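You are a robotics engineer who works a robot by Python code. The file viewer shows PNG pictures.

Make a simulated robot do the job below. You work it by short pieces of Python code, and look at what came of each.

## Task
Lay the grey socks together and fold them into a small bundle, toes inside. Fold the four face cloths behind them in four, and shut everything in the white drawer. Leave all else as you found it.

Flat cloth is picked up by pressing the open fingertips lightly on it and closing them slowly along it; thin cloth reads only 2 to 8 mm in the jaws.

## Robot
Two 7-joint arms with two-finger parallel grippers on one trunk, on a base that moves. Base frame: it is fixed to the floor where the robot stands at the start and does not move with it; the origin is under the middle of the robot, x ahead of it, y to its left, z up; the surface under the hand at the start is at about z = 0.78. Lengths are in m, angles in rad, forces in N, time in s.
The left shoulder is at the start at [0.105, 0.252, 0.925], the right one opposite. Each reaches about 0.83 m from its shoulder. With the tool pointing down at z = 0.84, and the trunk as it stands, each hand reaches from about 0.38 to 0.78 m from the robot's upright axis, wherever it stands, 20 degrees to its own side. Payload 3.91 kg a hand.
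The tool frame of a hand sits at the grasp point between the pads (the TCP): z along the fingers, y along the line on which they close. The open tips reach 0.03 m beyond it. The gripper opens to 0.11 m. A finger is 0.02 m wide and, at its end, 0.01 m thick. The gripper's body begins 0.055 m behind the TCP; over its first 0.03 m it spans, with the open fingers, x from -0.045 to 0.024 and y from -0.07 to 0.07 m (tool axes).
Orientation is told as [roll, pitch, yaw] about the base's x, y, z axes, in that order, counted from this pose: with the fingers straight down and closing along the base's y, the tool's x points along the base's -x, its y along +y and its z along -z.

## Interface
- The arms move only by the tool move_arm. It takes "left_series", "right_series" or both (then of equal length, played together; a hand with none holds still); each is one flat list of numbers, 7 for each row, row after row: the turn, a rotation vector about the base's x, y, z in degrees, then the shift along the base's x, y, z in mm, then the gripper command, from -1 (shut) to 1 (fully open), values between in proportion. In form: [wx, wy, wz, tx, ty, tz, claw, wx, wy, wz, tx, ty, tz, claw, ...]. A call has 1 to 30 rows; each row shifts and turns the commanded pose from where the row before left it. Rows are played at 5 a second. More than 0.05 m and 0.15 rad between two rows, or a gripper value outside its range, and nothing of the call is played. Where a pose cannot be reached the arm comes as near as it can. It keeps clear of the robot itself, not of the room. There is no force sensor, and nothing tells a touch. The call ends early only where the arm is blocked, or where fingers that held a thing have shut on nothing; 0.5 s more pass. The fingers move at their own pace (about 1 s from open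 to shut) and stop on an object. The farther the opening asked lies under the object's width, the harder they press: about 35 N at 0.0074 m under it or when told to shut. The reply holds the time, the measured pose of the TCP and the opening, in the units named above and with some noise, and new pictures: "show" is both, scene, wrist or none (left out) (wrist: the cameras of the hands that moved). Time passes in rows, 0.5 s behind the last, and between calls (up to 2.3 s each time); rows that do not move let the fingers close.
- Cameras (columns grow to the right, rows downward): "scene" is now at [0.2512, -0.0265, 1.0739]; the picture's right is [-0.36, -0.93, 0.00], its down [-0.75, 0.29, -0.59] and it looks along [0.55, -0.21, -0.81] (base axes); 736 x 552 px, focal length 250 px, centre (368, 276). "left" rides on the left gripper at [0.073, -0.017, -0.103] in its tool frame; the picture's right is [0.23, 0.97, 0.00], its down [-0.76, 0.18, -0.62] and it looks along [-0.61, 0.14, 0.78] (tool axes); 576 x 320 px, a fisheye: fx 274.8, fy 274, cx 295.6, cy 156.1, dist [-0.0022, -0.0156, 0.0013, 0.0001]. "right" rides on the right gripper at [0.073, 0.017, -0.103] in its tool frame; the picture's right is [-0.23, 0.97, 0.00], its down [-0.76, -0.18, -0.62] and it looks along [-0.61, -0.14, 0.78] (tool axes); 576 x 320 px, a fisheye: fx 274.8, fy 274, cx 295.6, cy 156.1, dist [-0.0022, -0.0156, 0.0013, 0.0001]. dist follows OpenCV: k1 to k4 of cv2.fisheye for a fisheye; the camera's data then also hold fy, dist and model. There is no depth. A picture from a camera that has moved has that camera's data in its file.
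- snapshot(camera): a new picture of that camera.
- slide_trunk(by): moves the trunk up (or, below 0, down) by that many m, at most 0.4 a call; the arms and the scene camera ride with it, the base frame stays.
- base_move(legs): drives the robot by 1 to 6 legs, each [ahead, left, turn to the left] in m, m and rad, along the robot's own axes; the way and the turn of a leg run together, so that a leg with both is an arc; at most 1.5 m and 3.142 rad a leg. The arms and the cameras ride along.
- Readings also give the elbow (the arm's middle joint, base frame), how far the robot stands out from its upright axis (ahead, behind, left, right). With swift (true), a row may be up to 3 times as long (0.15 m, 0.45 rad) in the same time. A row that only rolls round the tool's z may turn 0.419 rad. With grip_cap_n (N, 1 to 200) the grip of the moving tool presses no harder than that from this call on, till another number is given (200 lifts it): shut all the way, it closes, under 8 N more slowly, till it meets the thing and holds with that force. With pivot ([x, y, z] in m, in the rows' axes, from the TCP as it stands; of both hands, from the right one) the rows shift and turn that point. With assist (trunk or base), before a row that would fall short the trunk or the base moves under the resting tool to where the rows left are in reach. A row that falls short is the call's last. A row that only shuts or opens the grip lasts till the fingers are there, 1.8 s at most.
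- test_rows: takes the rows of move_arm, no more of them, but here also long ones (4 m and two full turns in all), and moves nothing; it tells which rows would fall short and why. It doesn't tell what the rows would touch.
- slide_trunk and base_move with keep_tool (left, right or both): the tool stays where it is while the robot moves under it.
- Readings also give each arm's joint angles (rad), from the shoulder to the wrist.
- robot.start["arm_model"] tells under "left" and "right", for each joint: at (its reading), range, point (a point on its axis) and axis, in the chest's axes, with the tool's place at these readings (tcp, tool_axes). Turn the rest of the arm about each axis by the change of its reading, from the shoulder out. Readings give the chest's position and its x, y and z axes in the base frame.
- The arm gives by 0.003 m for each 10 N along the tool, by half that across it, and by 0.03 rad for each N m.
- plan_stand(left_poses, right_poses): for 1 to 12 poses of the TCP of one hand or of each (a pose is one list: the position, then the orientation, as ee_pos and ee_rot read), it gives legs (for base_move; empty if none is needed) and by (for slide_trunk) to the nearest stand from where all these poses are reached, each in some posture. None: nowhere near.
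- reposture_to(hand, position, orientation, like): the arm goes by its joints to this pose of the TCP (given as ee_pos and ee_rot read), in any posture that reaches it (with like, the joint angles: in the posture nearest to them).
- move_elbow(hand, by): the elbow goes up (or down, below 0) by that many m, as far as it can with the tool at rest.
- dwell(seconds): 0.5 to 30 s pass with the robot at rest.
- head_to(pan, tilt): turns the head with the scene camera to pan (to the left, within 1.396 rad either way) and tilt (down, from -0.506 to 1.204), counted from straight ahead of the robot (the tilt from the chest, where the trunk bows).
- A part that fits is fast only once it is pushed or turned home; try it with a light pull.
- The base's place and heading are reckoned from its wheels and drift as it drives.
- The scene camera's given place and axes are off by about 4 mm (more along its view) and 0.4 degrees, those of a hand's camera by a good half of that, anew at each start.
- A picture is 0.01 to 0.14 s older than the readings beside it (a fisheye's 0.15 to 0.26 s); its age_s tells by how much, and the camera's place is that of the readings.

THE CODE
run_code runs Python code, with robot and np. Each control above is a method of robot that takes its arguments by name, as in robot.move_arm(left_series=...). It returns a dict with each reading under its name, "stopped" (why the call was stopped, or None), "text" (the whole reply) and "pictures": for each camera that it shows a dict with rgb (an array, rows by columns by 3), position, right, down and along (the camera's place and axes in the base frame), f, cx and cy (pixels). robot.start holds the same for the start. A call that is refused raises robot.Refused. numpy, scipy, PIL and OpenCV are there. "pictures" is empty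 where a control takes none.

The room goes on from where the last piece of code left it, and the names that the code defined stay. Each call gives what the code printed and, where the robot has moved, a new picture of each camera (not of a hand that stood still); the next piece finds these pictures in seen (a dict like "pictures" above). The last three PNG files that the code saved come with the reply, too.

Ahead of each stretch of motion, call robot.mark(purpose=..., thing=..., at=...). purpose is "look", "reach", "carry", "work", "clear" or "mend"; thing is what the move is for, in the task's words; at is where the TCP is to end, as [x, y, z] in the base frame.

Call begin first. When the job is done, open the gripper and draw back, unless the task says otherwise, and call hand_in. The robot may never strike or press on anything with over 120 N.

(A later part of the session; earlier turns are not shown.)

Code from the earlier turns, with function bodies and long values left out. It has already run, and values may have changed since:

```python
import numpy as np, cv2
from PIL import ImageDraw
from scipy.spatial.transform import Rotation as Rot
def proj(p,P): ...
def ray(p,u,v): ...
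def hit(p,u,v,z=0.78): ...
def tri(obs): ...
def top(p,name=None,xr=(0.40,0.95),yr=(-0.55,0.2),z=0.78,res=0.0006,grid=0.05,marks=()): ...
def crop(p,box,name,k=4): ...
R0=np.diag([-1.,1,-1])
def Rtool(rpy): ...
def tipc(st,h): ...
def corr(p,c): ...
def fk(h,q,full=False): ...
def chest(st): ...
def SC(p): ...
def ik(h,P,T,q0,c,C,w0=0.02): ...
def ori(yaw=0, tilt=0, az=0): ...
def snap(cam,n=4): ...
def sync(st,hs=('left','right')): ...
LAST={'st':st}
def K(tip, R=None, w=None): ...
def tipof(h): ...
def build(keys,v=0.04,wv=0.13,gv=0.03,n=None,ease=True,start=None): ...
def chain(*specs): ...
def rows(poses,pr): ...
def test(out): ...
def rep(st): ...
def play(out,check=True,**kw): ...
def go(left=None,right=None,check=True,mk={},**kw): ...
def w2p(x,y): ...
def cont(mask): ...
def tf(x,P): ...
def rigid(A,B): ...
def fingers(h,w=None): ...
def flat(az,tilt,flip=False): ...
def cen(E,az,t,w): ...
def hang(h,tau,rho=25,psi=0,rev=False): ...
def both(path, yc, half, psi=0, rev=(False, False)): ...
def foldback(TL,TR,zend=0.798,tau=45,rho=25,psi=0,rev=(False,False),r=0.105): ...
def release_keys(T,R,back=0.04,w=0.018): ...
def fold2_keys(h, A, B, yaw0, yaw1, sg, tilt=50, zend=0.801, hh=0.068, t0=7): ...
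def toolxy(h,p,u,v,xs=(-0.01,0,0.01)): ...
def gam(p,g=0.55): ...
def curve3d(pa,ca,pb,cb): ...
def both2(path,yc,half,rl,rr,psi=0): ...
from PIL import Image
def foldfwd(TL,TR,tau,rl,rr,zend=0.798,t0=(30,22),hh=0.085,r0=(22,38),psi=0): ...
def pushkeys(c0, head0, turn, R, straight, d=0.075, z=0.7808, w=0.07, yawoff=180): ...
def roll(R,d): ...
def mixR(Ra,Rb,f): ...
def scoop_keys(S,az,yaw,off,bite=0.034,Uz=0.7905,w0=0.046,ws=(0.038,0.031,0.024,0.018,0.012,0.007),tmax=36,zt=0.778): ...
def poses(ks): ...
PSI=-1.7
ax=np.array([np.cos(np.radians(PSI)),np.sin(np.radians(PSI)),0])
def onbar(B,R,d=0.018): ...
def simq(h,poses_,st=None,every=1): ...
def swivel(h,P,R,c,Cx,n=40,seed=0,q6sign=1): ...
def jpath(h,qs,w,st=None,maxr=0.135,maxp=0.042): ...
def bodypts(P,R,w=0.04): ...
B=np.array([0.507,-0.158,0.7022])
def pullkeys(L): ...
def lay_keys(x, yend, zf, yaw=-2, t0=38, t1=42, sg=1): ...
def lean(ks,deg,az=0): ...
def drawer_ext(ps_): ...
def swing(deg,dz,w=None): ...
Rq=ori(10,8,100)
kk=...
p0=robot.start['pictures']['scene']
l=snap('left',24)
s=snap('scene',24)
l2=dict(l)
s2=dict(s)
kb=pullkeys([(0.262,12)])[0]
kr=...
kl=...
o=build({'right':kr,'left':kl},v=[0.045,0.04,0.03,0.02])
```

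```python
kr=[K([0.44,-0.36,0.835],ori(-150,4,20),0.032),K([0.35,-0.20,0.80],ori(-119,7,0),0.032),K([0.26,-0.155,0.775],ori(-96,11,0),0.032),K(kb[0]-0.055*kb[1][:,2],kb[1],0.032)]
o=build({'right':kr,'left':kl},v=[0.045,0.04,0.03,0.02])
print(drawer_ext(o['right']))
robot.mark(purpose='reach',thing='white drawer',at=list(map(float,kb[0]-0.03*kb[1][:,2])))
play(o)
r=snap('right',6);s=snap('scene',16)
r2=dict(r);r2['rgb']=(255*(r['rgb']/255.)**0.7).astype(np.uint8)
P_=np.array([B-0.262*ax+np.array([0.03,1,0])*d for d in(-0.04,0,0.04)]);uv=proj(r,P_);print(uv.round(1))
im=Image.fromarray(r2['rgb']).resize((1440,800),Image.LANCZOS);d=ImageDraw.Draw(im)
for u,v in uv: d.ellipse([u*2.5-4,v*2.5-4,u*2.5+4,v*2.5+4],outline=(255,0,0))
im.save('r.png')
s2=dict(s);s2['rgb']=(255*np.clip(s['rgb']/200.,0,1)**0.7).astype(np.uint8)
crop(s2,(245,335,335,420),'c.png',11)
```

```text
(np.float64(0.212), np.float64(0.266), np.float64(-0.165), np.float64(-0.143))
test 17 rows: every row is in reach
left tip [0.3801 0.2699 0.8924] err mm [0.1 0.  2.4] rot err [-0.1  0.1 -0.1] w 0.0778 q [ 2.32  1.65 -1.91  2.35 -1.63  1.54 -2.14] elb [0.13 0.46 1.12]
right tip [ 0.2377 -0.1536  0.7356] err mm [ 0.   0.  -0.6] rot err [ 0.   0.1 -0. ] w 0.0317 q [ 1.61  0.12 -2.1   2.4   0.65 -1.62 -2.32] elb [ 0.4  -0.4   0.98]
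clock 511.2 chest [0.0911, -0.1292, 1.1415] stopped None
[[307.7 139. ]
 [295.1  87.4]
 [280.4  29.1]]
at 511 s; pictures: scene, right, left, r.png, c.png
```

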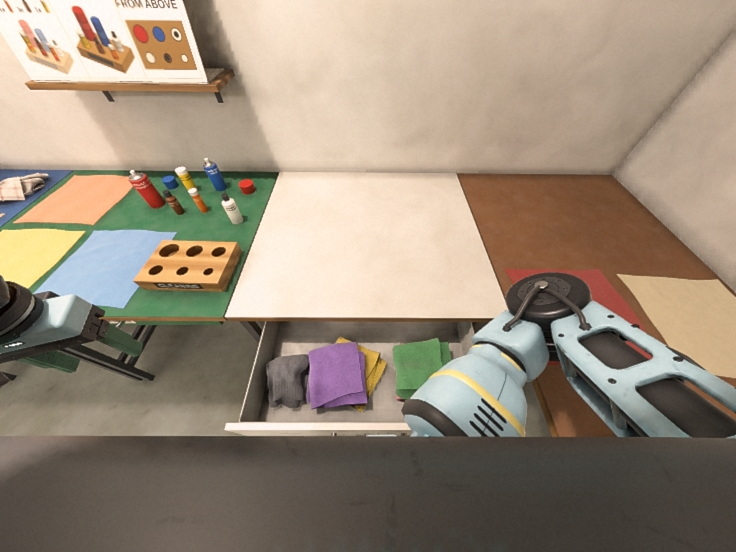

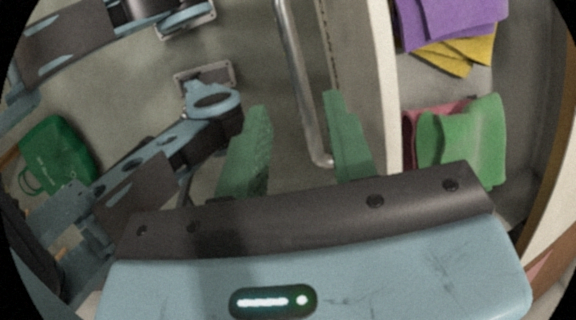

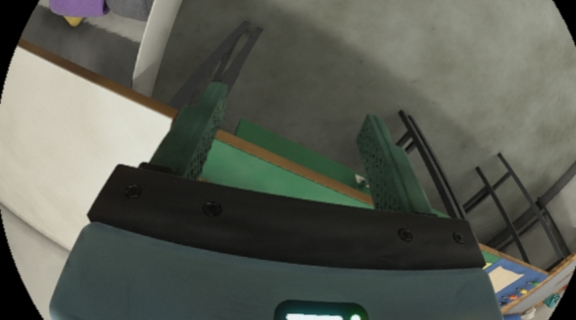

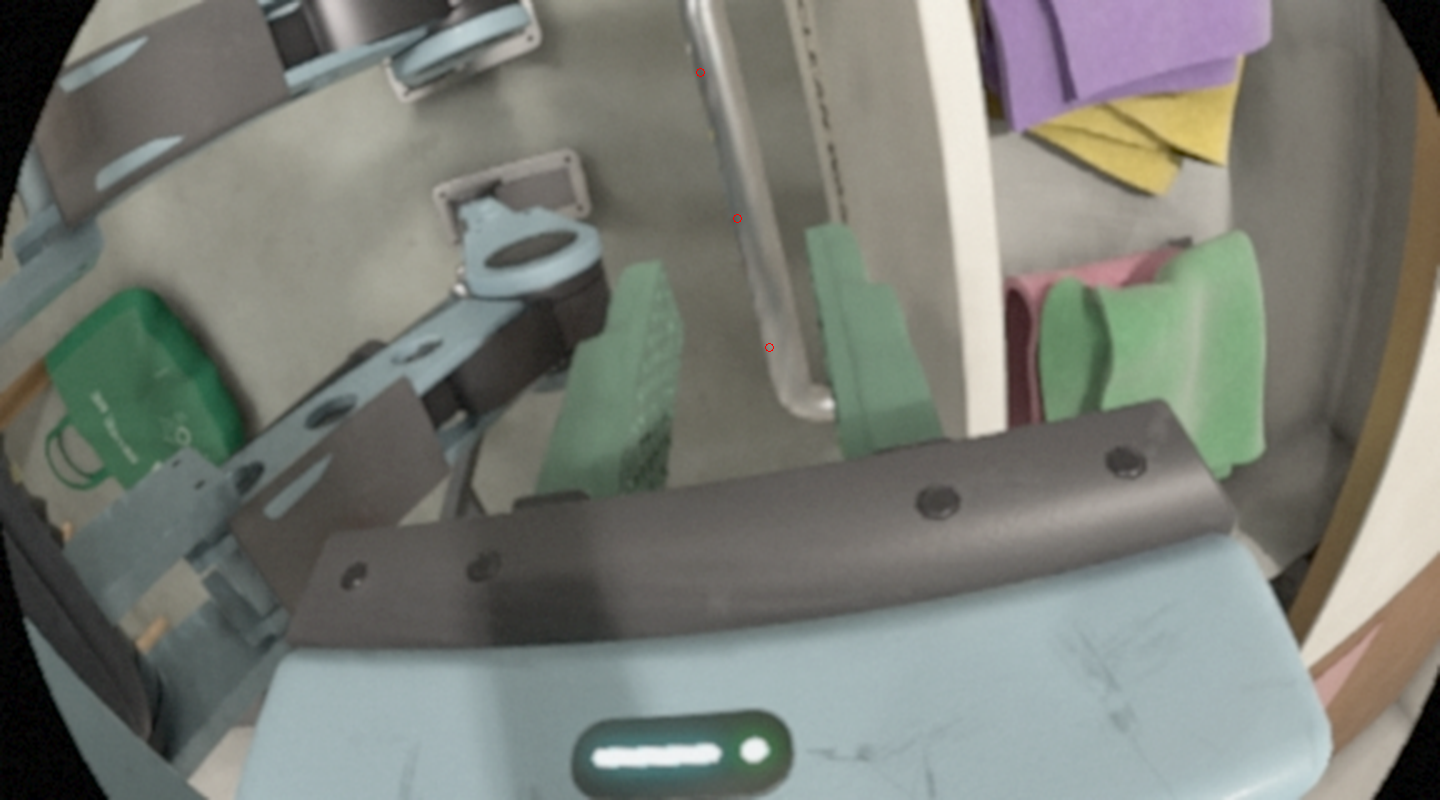

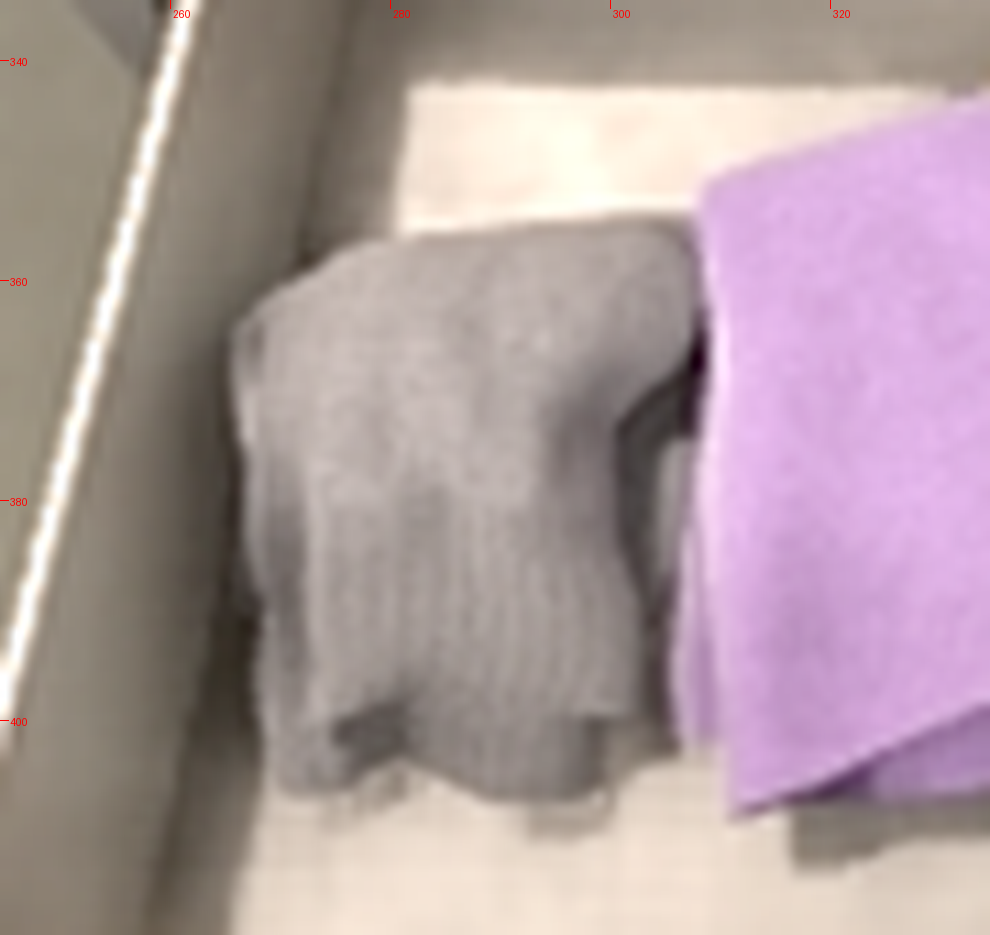

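```python
kb=pullkeys([(0.259,12)])[0]
robot.mark(purpose='reach',thing='white drawer',at=list(map(float,kb[0]-0.03*kb[1][:,2])))
o=build({'right':[K(kb[0],kb[1],0.032)]},v=0.016)
o['right'].append((o['right'][-1][0],o['right'][-1][1],0.0))
play(o,grip_cap_n=25)
assert 0.006<LAST['st']['right_grip_width']<0.016
pk=pullkeys([(0.21,19),(0.16,30),(0.11,43),(0.06,56),(0.02,62),(0.0,62)])
robot.mark(purpose='work',thing='white drawer',at=list(map(float,pk[-1][0]-0.03*pk[-1][1][:,2])))
go(right=pk,v=[0.022,0.022,0.022,0.02,0.014,0.006])
r=snap('right',6);s=snap('scene',6)
Image.fromarray((255*(r['rgb']/255.)**0.7).astype(np.uint8)).resize((1440,800),Image.LANCZOS).save('r.png')
```

```text
test 6 rows: every row is in reach
left tip [0.3802 0.2698 0.8922] err mm [ 0.2 -0.1  2.2] rot err [-0.1  0.1 -0.1] w 0.0778 q [ 2.32  1.65 -1.91  2.35 -1.63  1.54 -2.14] elb [0.13 0.46 1.12]
right tip [ 0.2536 -0.1488  0.683 ] err mm [ 1.2 -0.4  0.3] rot err [-0.2 -0.1  0.3] w 0.0118 q [ 1.58  0.13 -2.18  2.24  0.56 -1.48 -2.38] elb [ 0.39 -0.41  0.97]
clock 513.8 chest [0.0913, -0.1291, 1.1414] stopped None
test 18 rows: every row is in reach
left tip [0.3802 0.2701 0.8921] err mm [0.2 0.2 2.1] rot err [-0.1  0.1 -0.1] w 0.0778 q [ 2.32  1.65 -1.91  2.35 -1.63  1.54 -2.14] elb [0.13 0.46 1.12]
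right tip [ 0.5255 -0.1559  0.6911] err mm [ 1.   0.5 -1.5] rot err [-0.3  0.5  0.3] w 0.0118 q [ 1.62  0.13 -2.26  1.74 -0.09 -1.5  -2.46] elb [ 0.4  -0.41  0.98]
clock 517.6 chest [0.0912, -0.1289, 1.142] stopped None
at 518 s; pictures: scene, right, r.png
```

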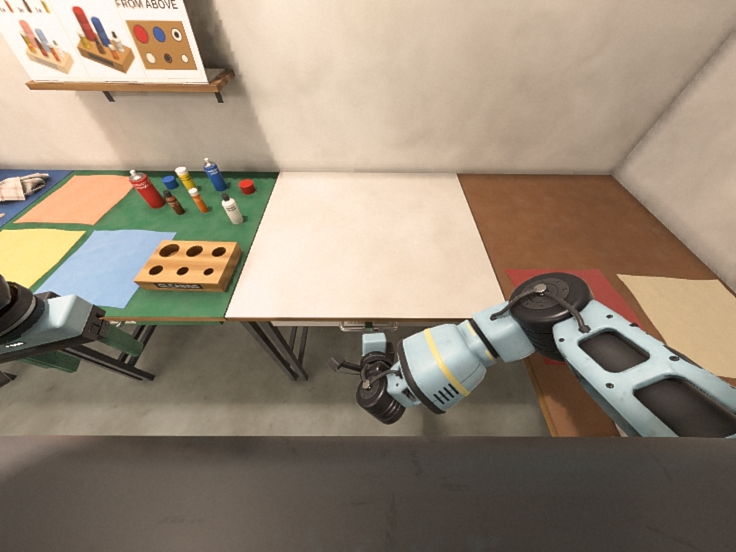

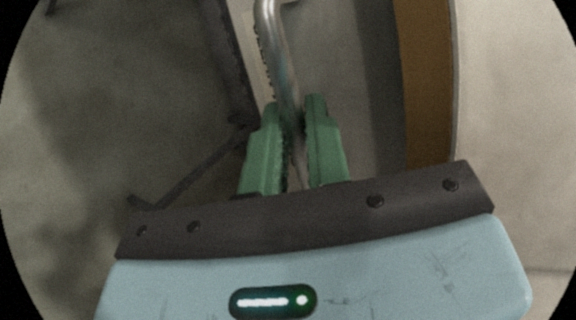

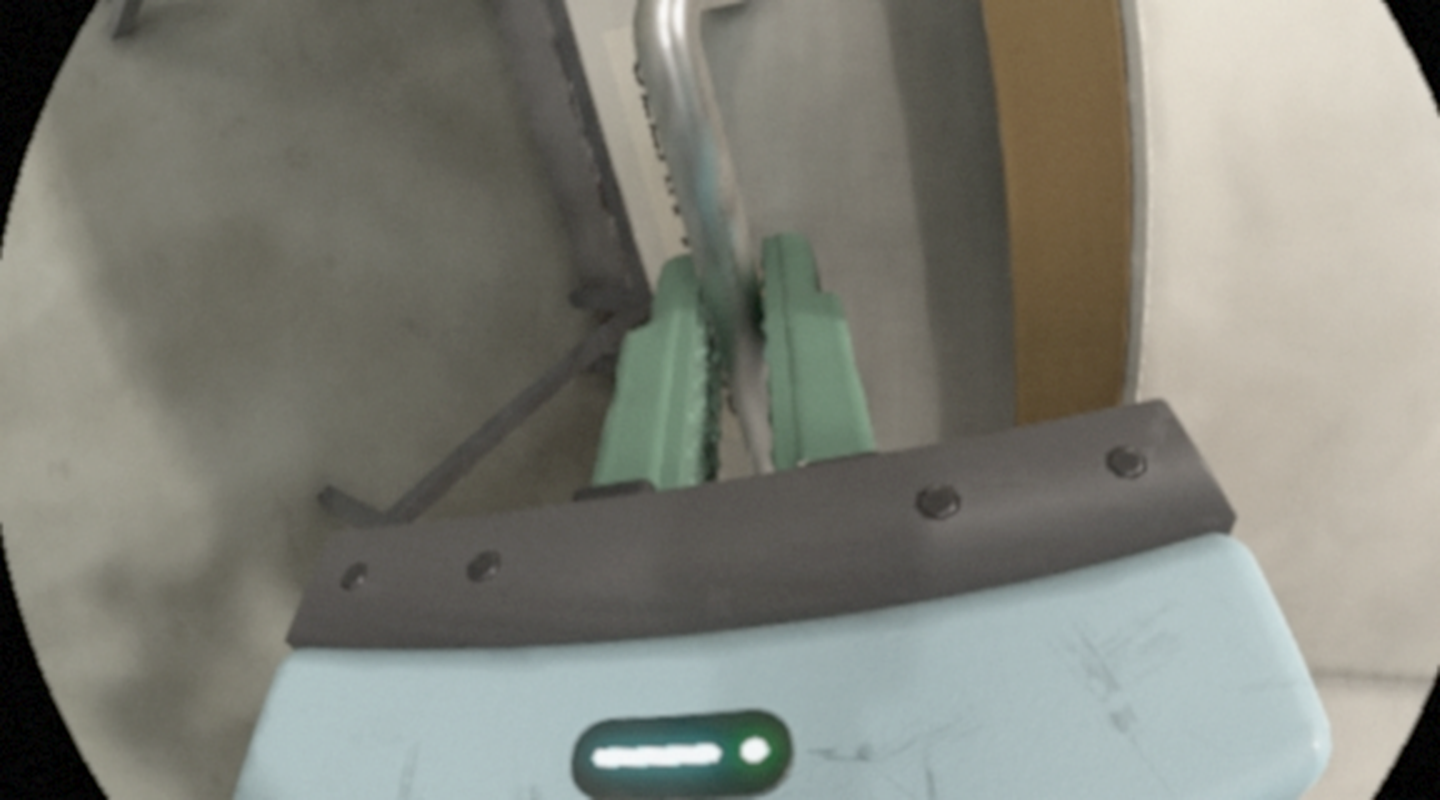

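```python
pk=pullkeys([(-0.006,62)])
robot.mark(purpose='work',thing='white drawer',at=list(map(float,pk[-1][0]-0.03*pk[-1][1][:,2])))
go(right=pk,v=0.003)
```

```text
test 4 rows: every row is in reach
left tip [0.3796 0.2699 0.8924] err mm [-0.4  0.   2.4] rot err [-0.1 -0.  -0.1] w 0.0778 q [ 2.32  1.65 -1.91  2.35 -1.63  1.54 -2.14] elb [0.13 0.46 1.12]
right tip [ 0.5273 -0.156   0.6909] err mm [-3.2  0.6 -1.7] rot err [-0.3  0.5  0.3] w 0.0118 q [ 1.62  0.13 -2.26  1.73 -0.09 -1.49 -2.46] elb [ 0.4  -0.41  0.98]
clock 518.8 chest [0.0902, -0.1289, 1.1421] stopped None
at 519 s; pictures: scene
```

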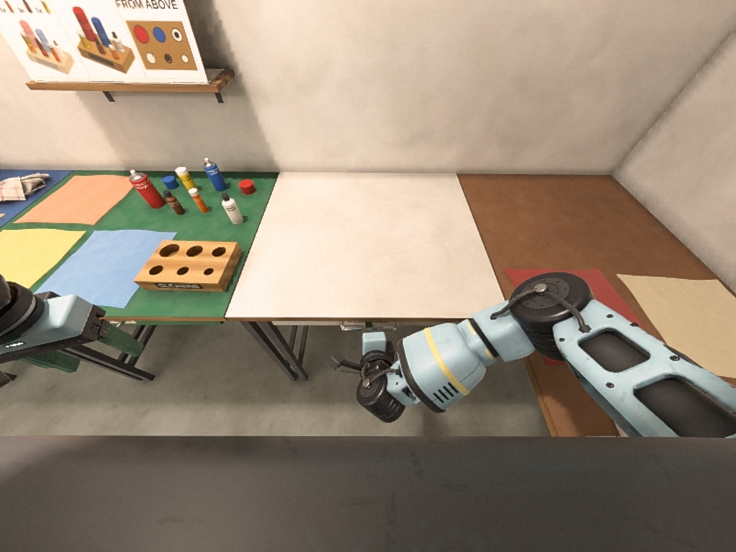

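```python
k=pullkeys([(-0.002,62)])[0];z_=k[1][:,2]
kk=[K(k[0],k[1],0.032),K(k[0]-0.04*z_,k[1],0.032),K(k[0]-0.075*z_+[0,-0.008,0.004],hang('right',56,6,PSI),0.05),K([0.41,-0.215,0.775],hang('right',36,6,PSI-8),0.08)]
o=build({'right':kk},v=[0.004,0.014,0.022,0.03],gv=0.011)
bp=np.concatenate([bodypts(p,r,w) for p,r,w in o['right']]);m=(bp[:,2]>0.75)&(bp[:,2]<0.785);print(bp[m][:,0].max())
robot.mark(purpose='clear',thing='white drawer',at=list(map(float,o['right'][-1][0])))
play(o)
r=snap('right',6);s=snap('scene',10)
Image.fromarray((255*(r['rgb']/255.)**0.7).astype(np.uint8)).resize((1440,800),Image.LANCZOS).save('r.png')
Image.fromarray(s['rgb']).resize((1472,1104),Image.LANCZOS).save('s.png')
Image.fromarray(p0['rgb']).resize((1472,1104),Image.LANCZOS).save('s0.png')
```

```text
0.48642570049619516
test 12 rows: every row is in reach
left tip [0.38   0.2699 0.8922] err mm [0.  0.  2.2] rot err [-0.1  0.1 -0.1] w 0.0778 q [ 2.32  1.65 -1.91  2.35 -1.63  1.54 -2.14] elb [0.13 0.46 1.12]
right tip [ 0.4102 -0.2155  0.7747] err mm [ 0.2 -0.5 -0.2] rot err [-0.1  0.1  0.1] w 0.0797 q [ 1.73  0.39 -2.02  2.35  0.39 -1.7  -2.52] elb [ 0.39 -0.49  1.02]
clock 521.9 chest [0.0907, -0.129, 1.1421] stopped None
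at 522 s; pictures: scene, right, r.png, s.png, s0.png
```

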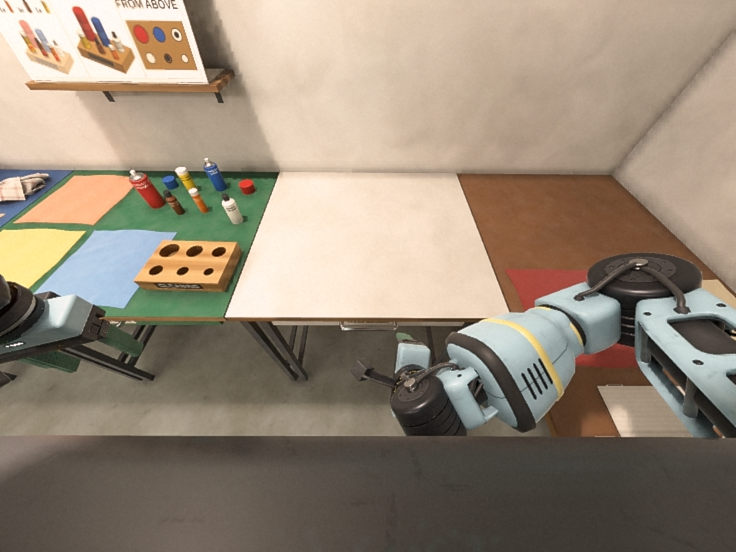

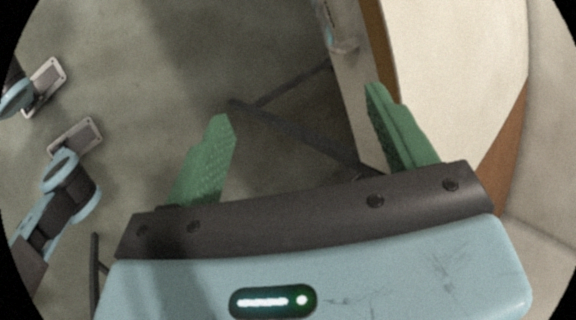

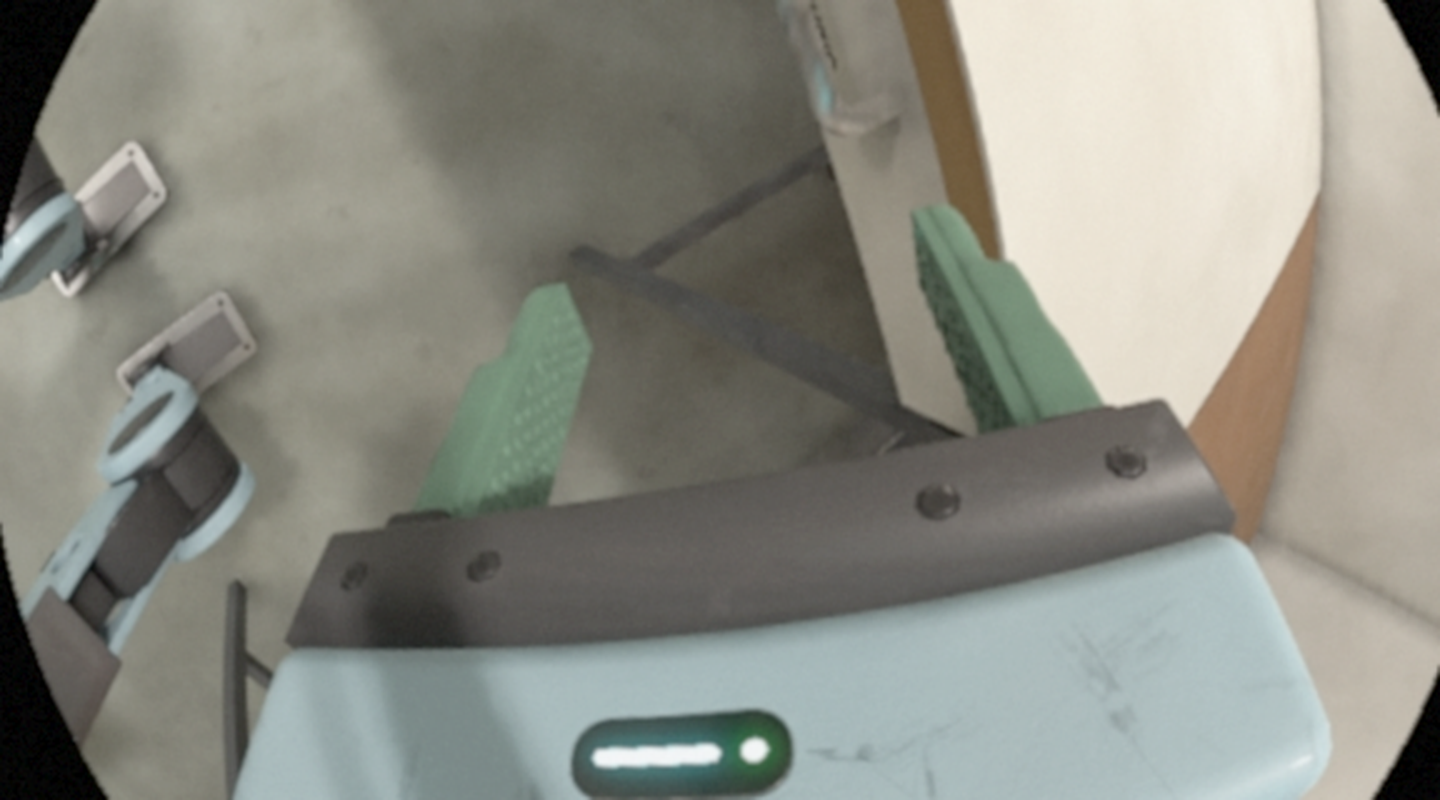

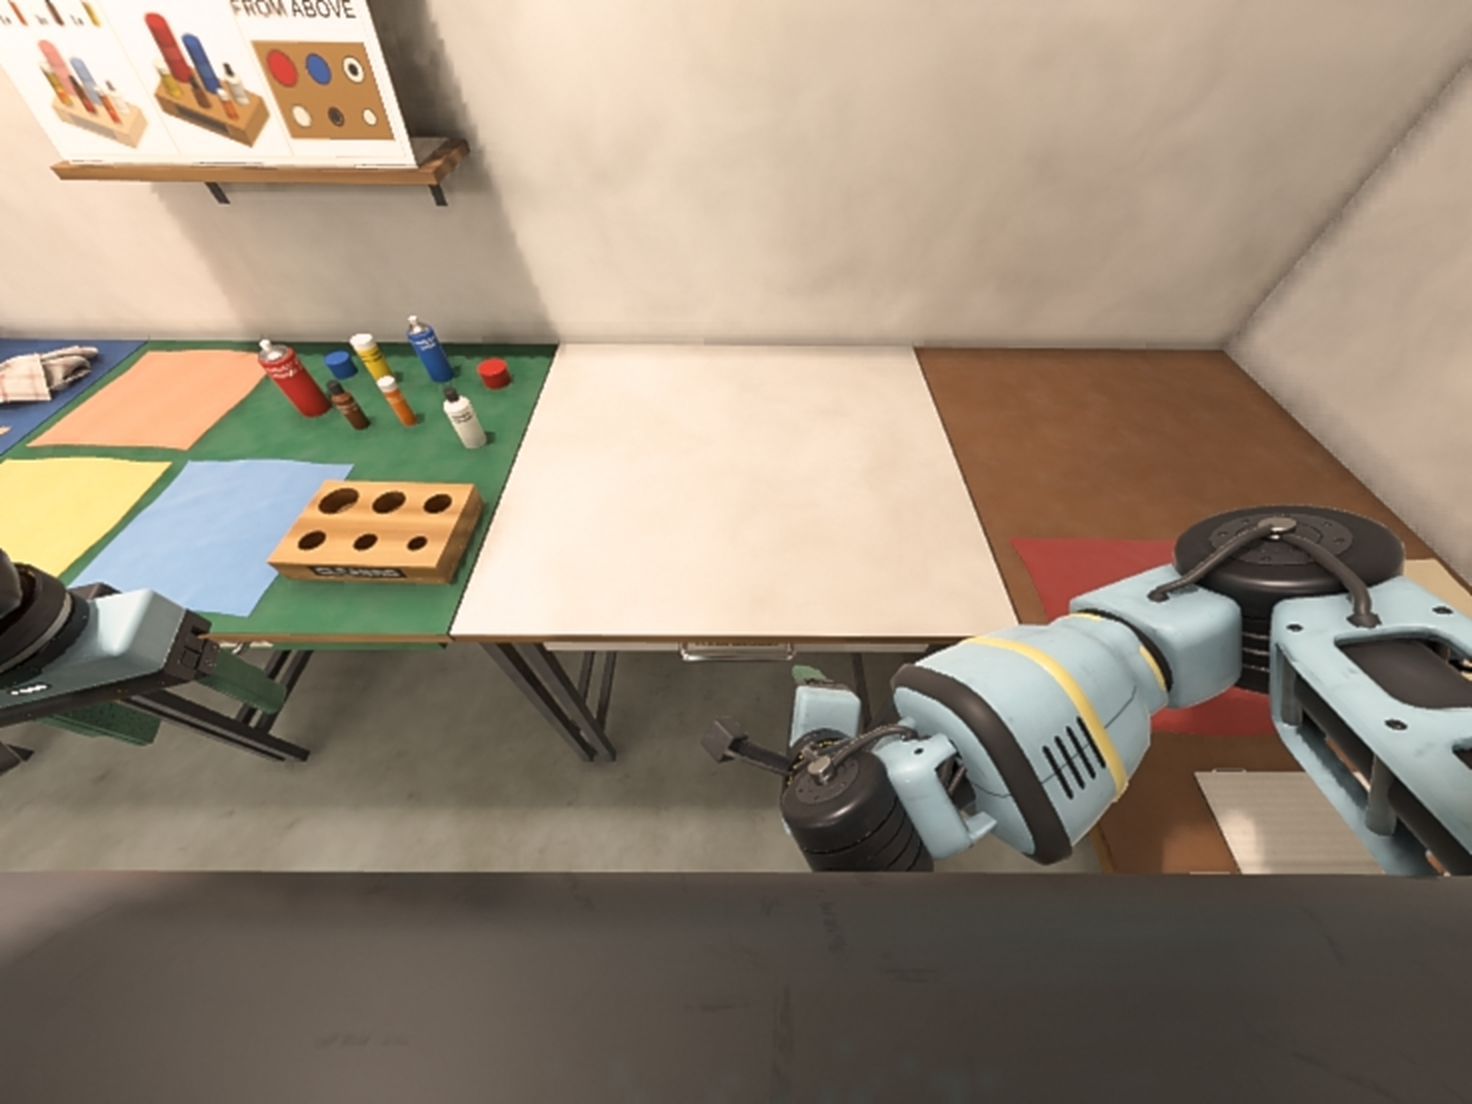

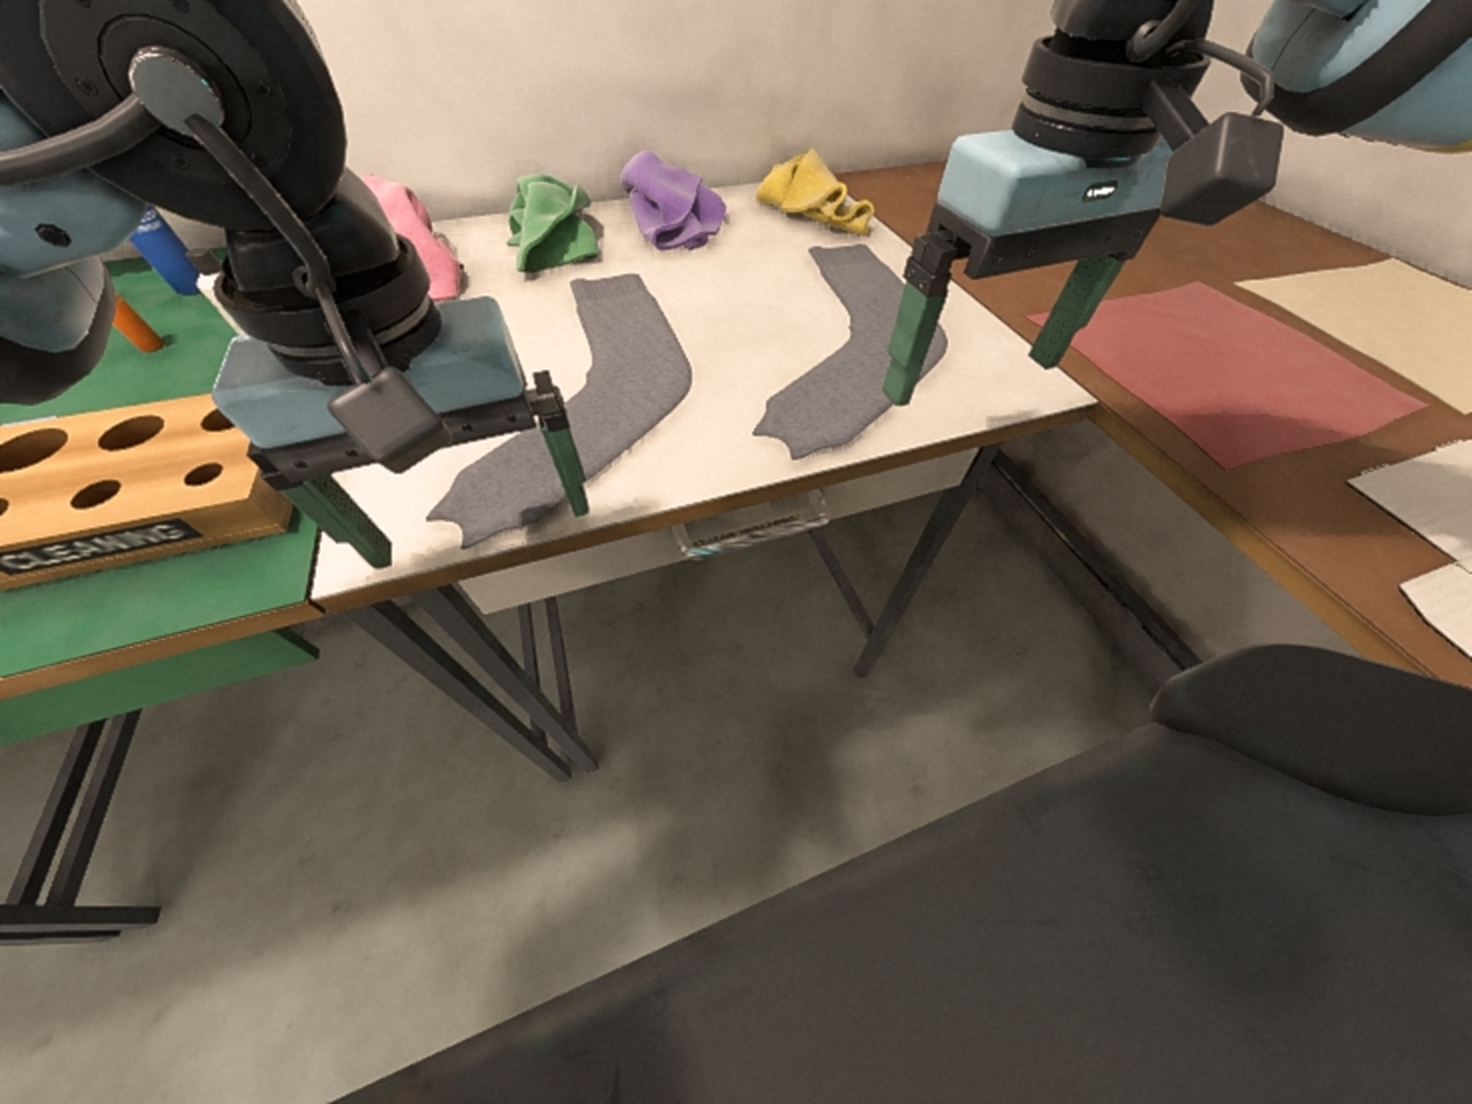

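```python
print(proj(s,B[None]).round(1), [hit(s,368,v,B[2]).round(4).tolist() for v in (327,328,329,330)])
crop(s,(325,305,415,345),'c.png',12)
```

```text
[[371.6 329. ]] [[0.5127, -0.1491, 0.7022], [0.51, -0.149, 0.7022], [0.5072, -0.149, 0.7022], [0.5045, -0.1489, 0.7022]]
at 522 s; pictures: c.png
```

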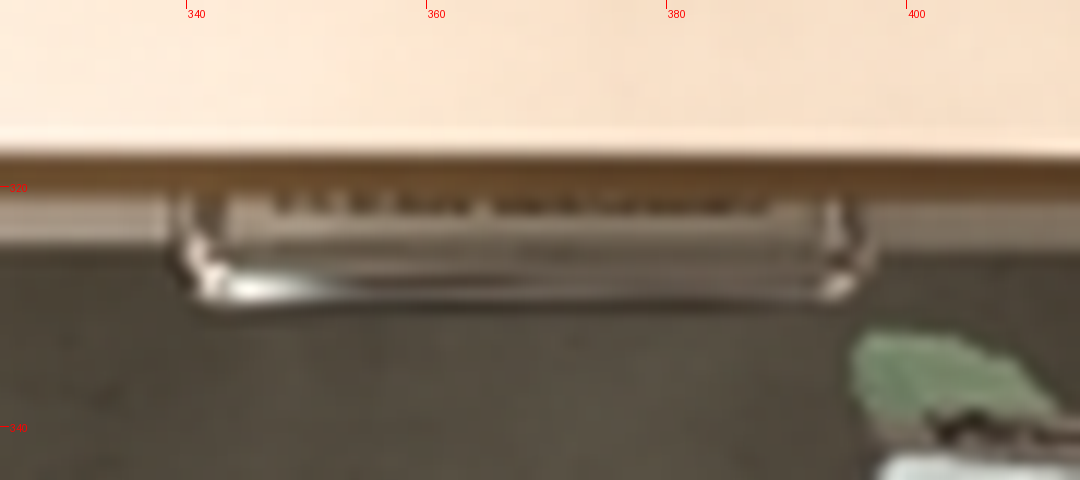

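Request:
hand_in()

```text
Handed in.
```

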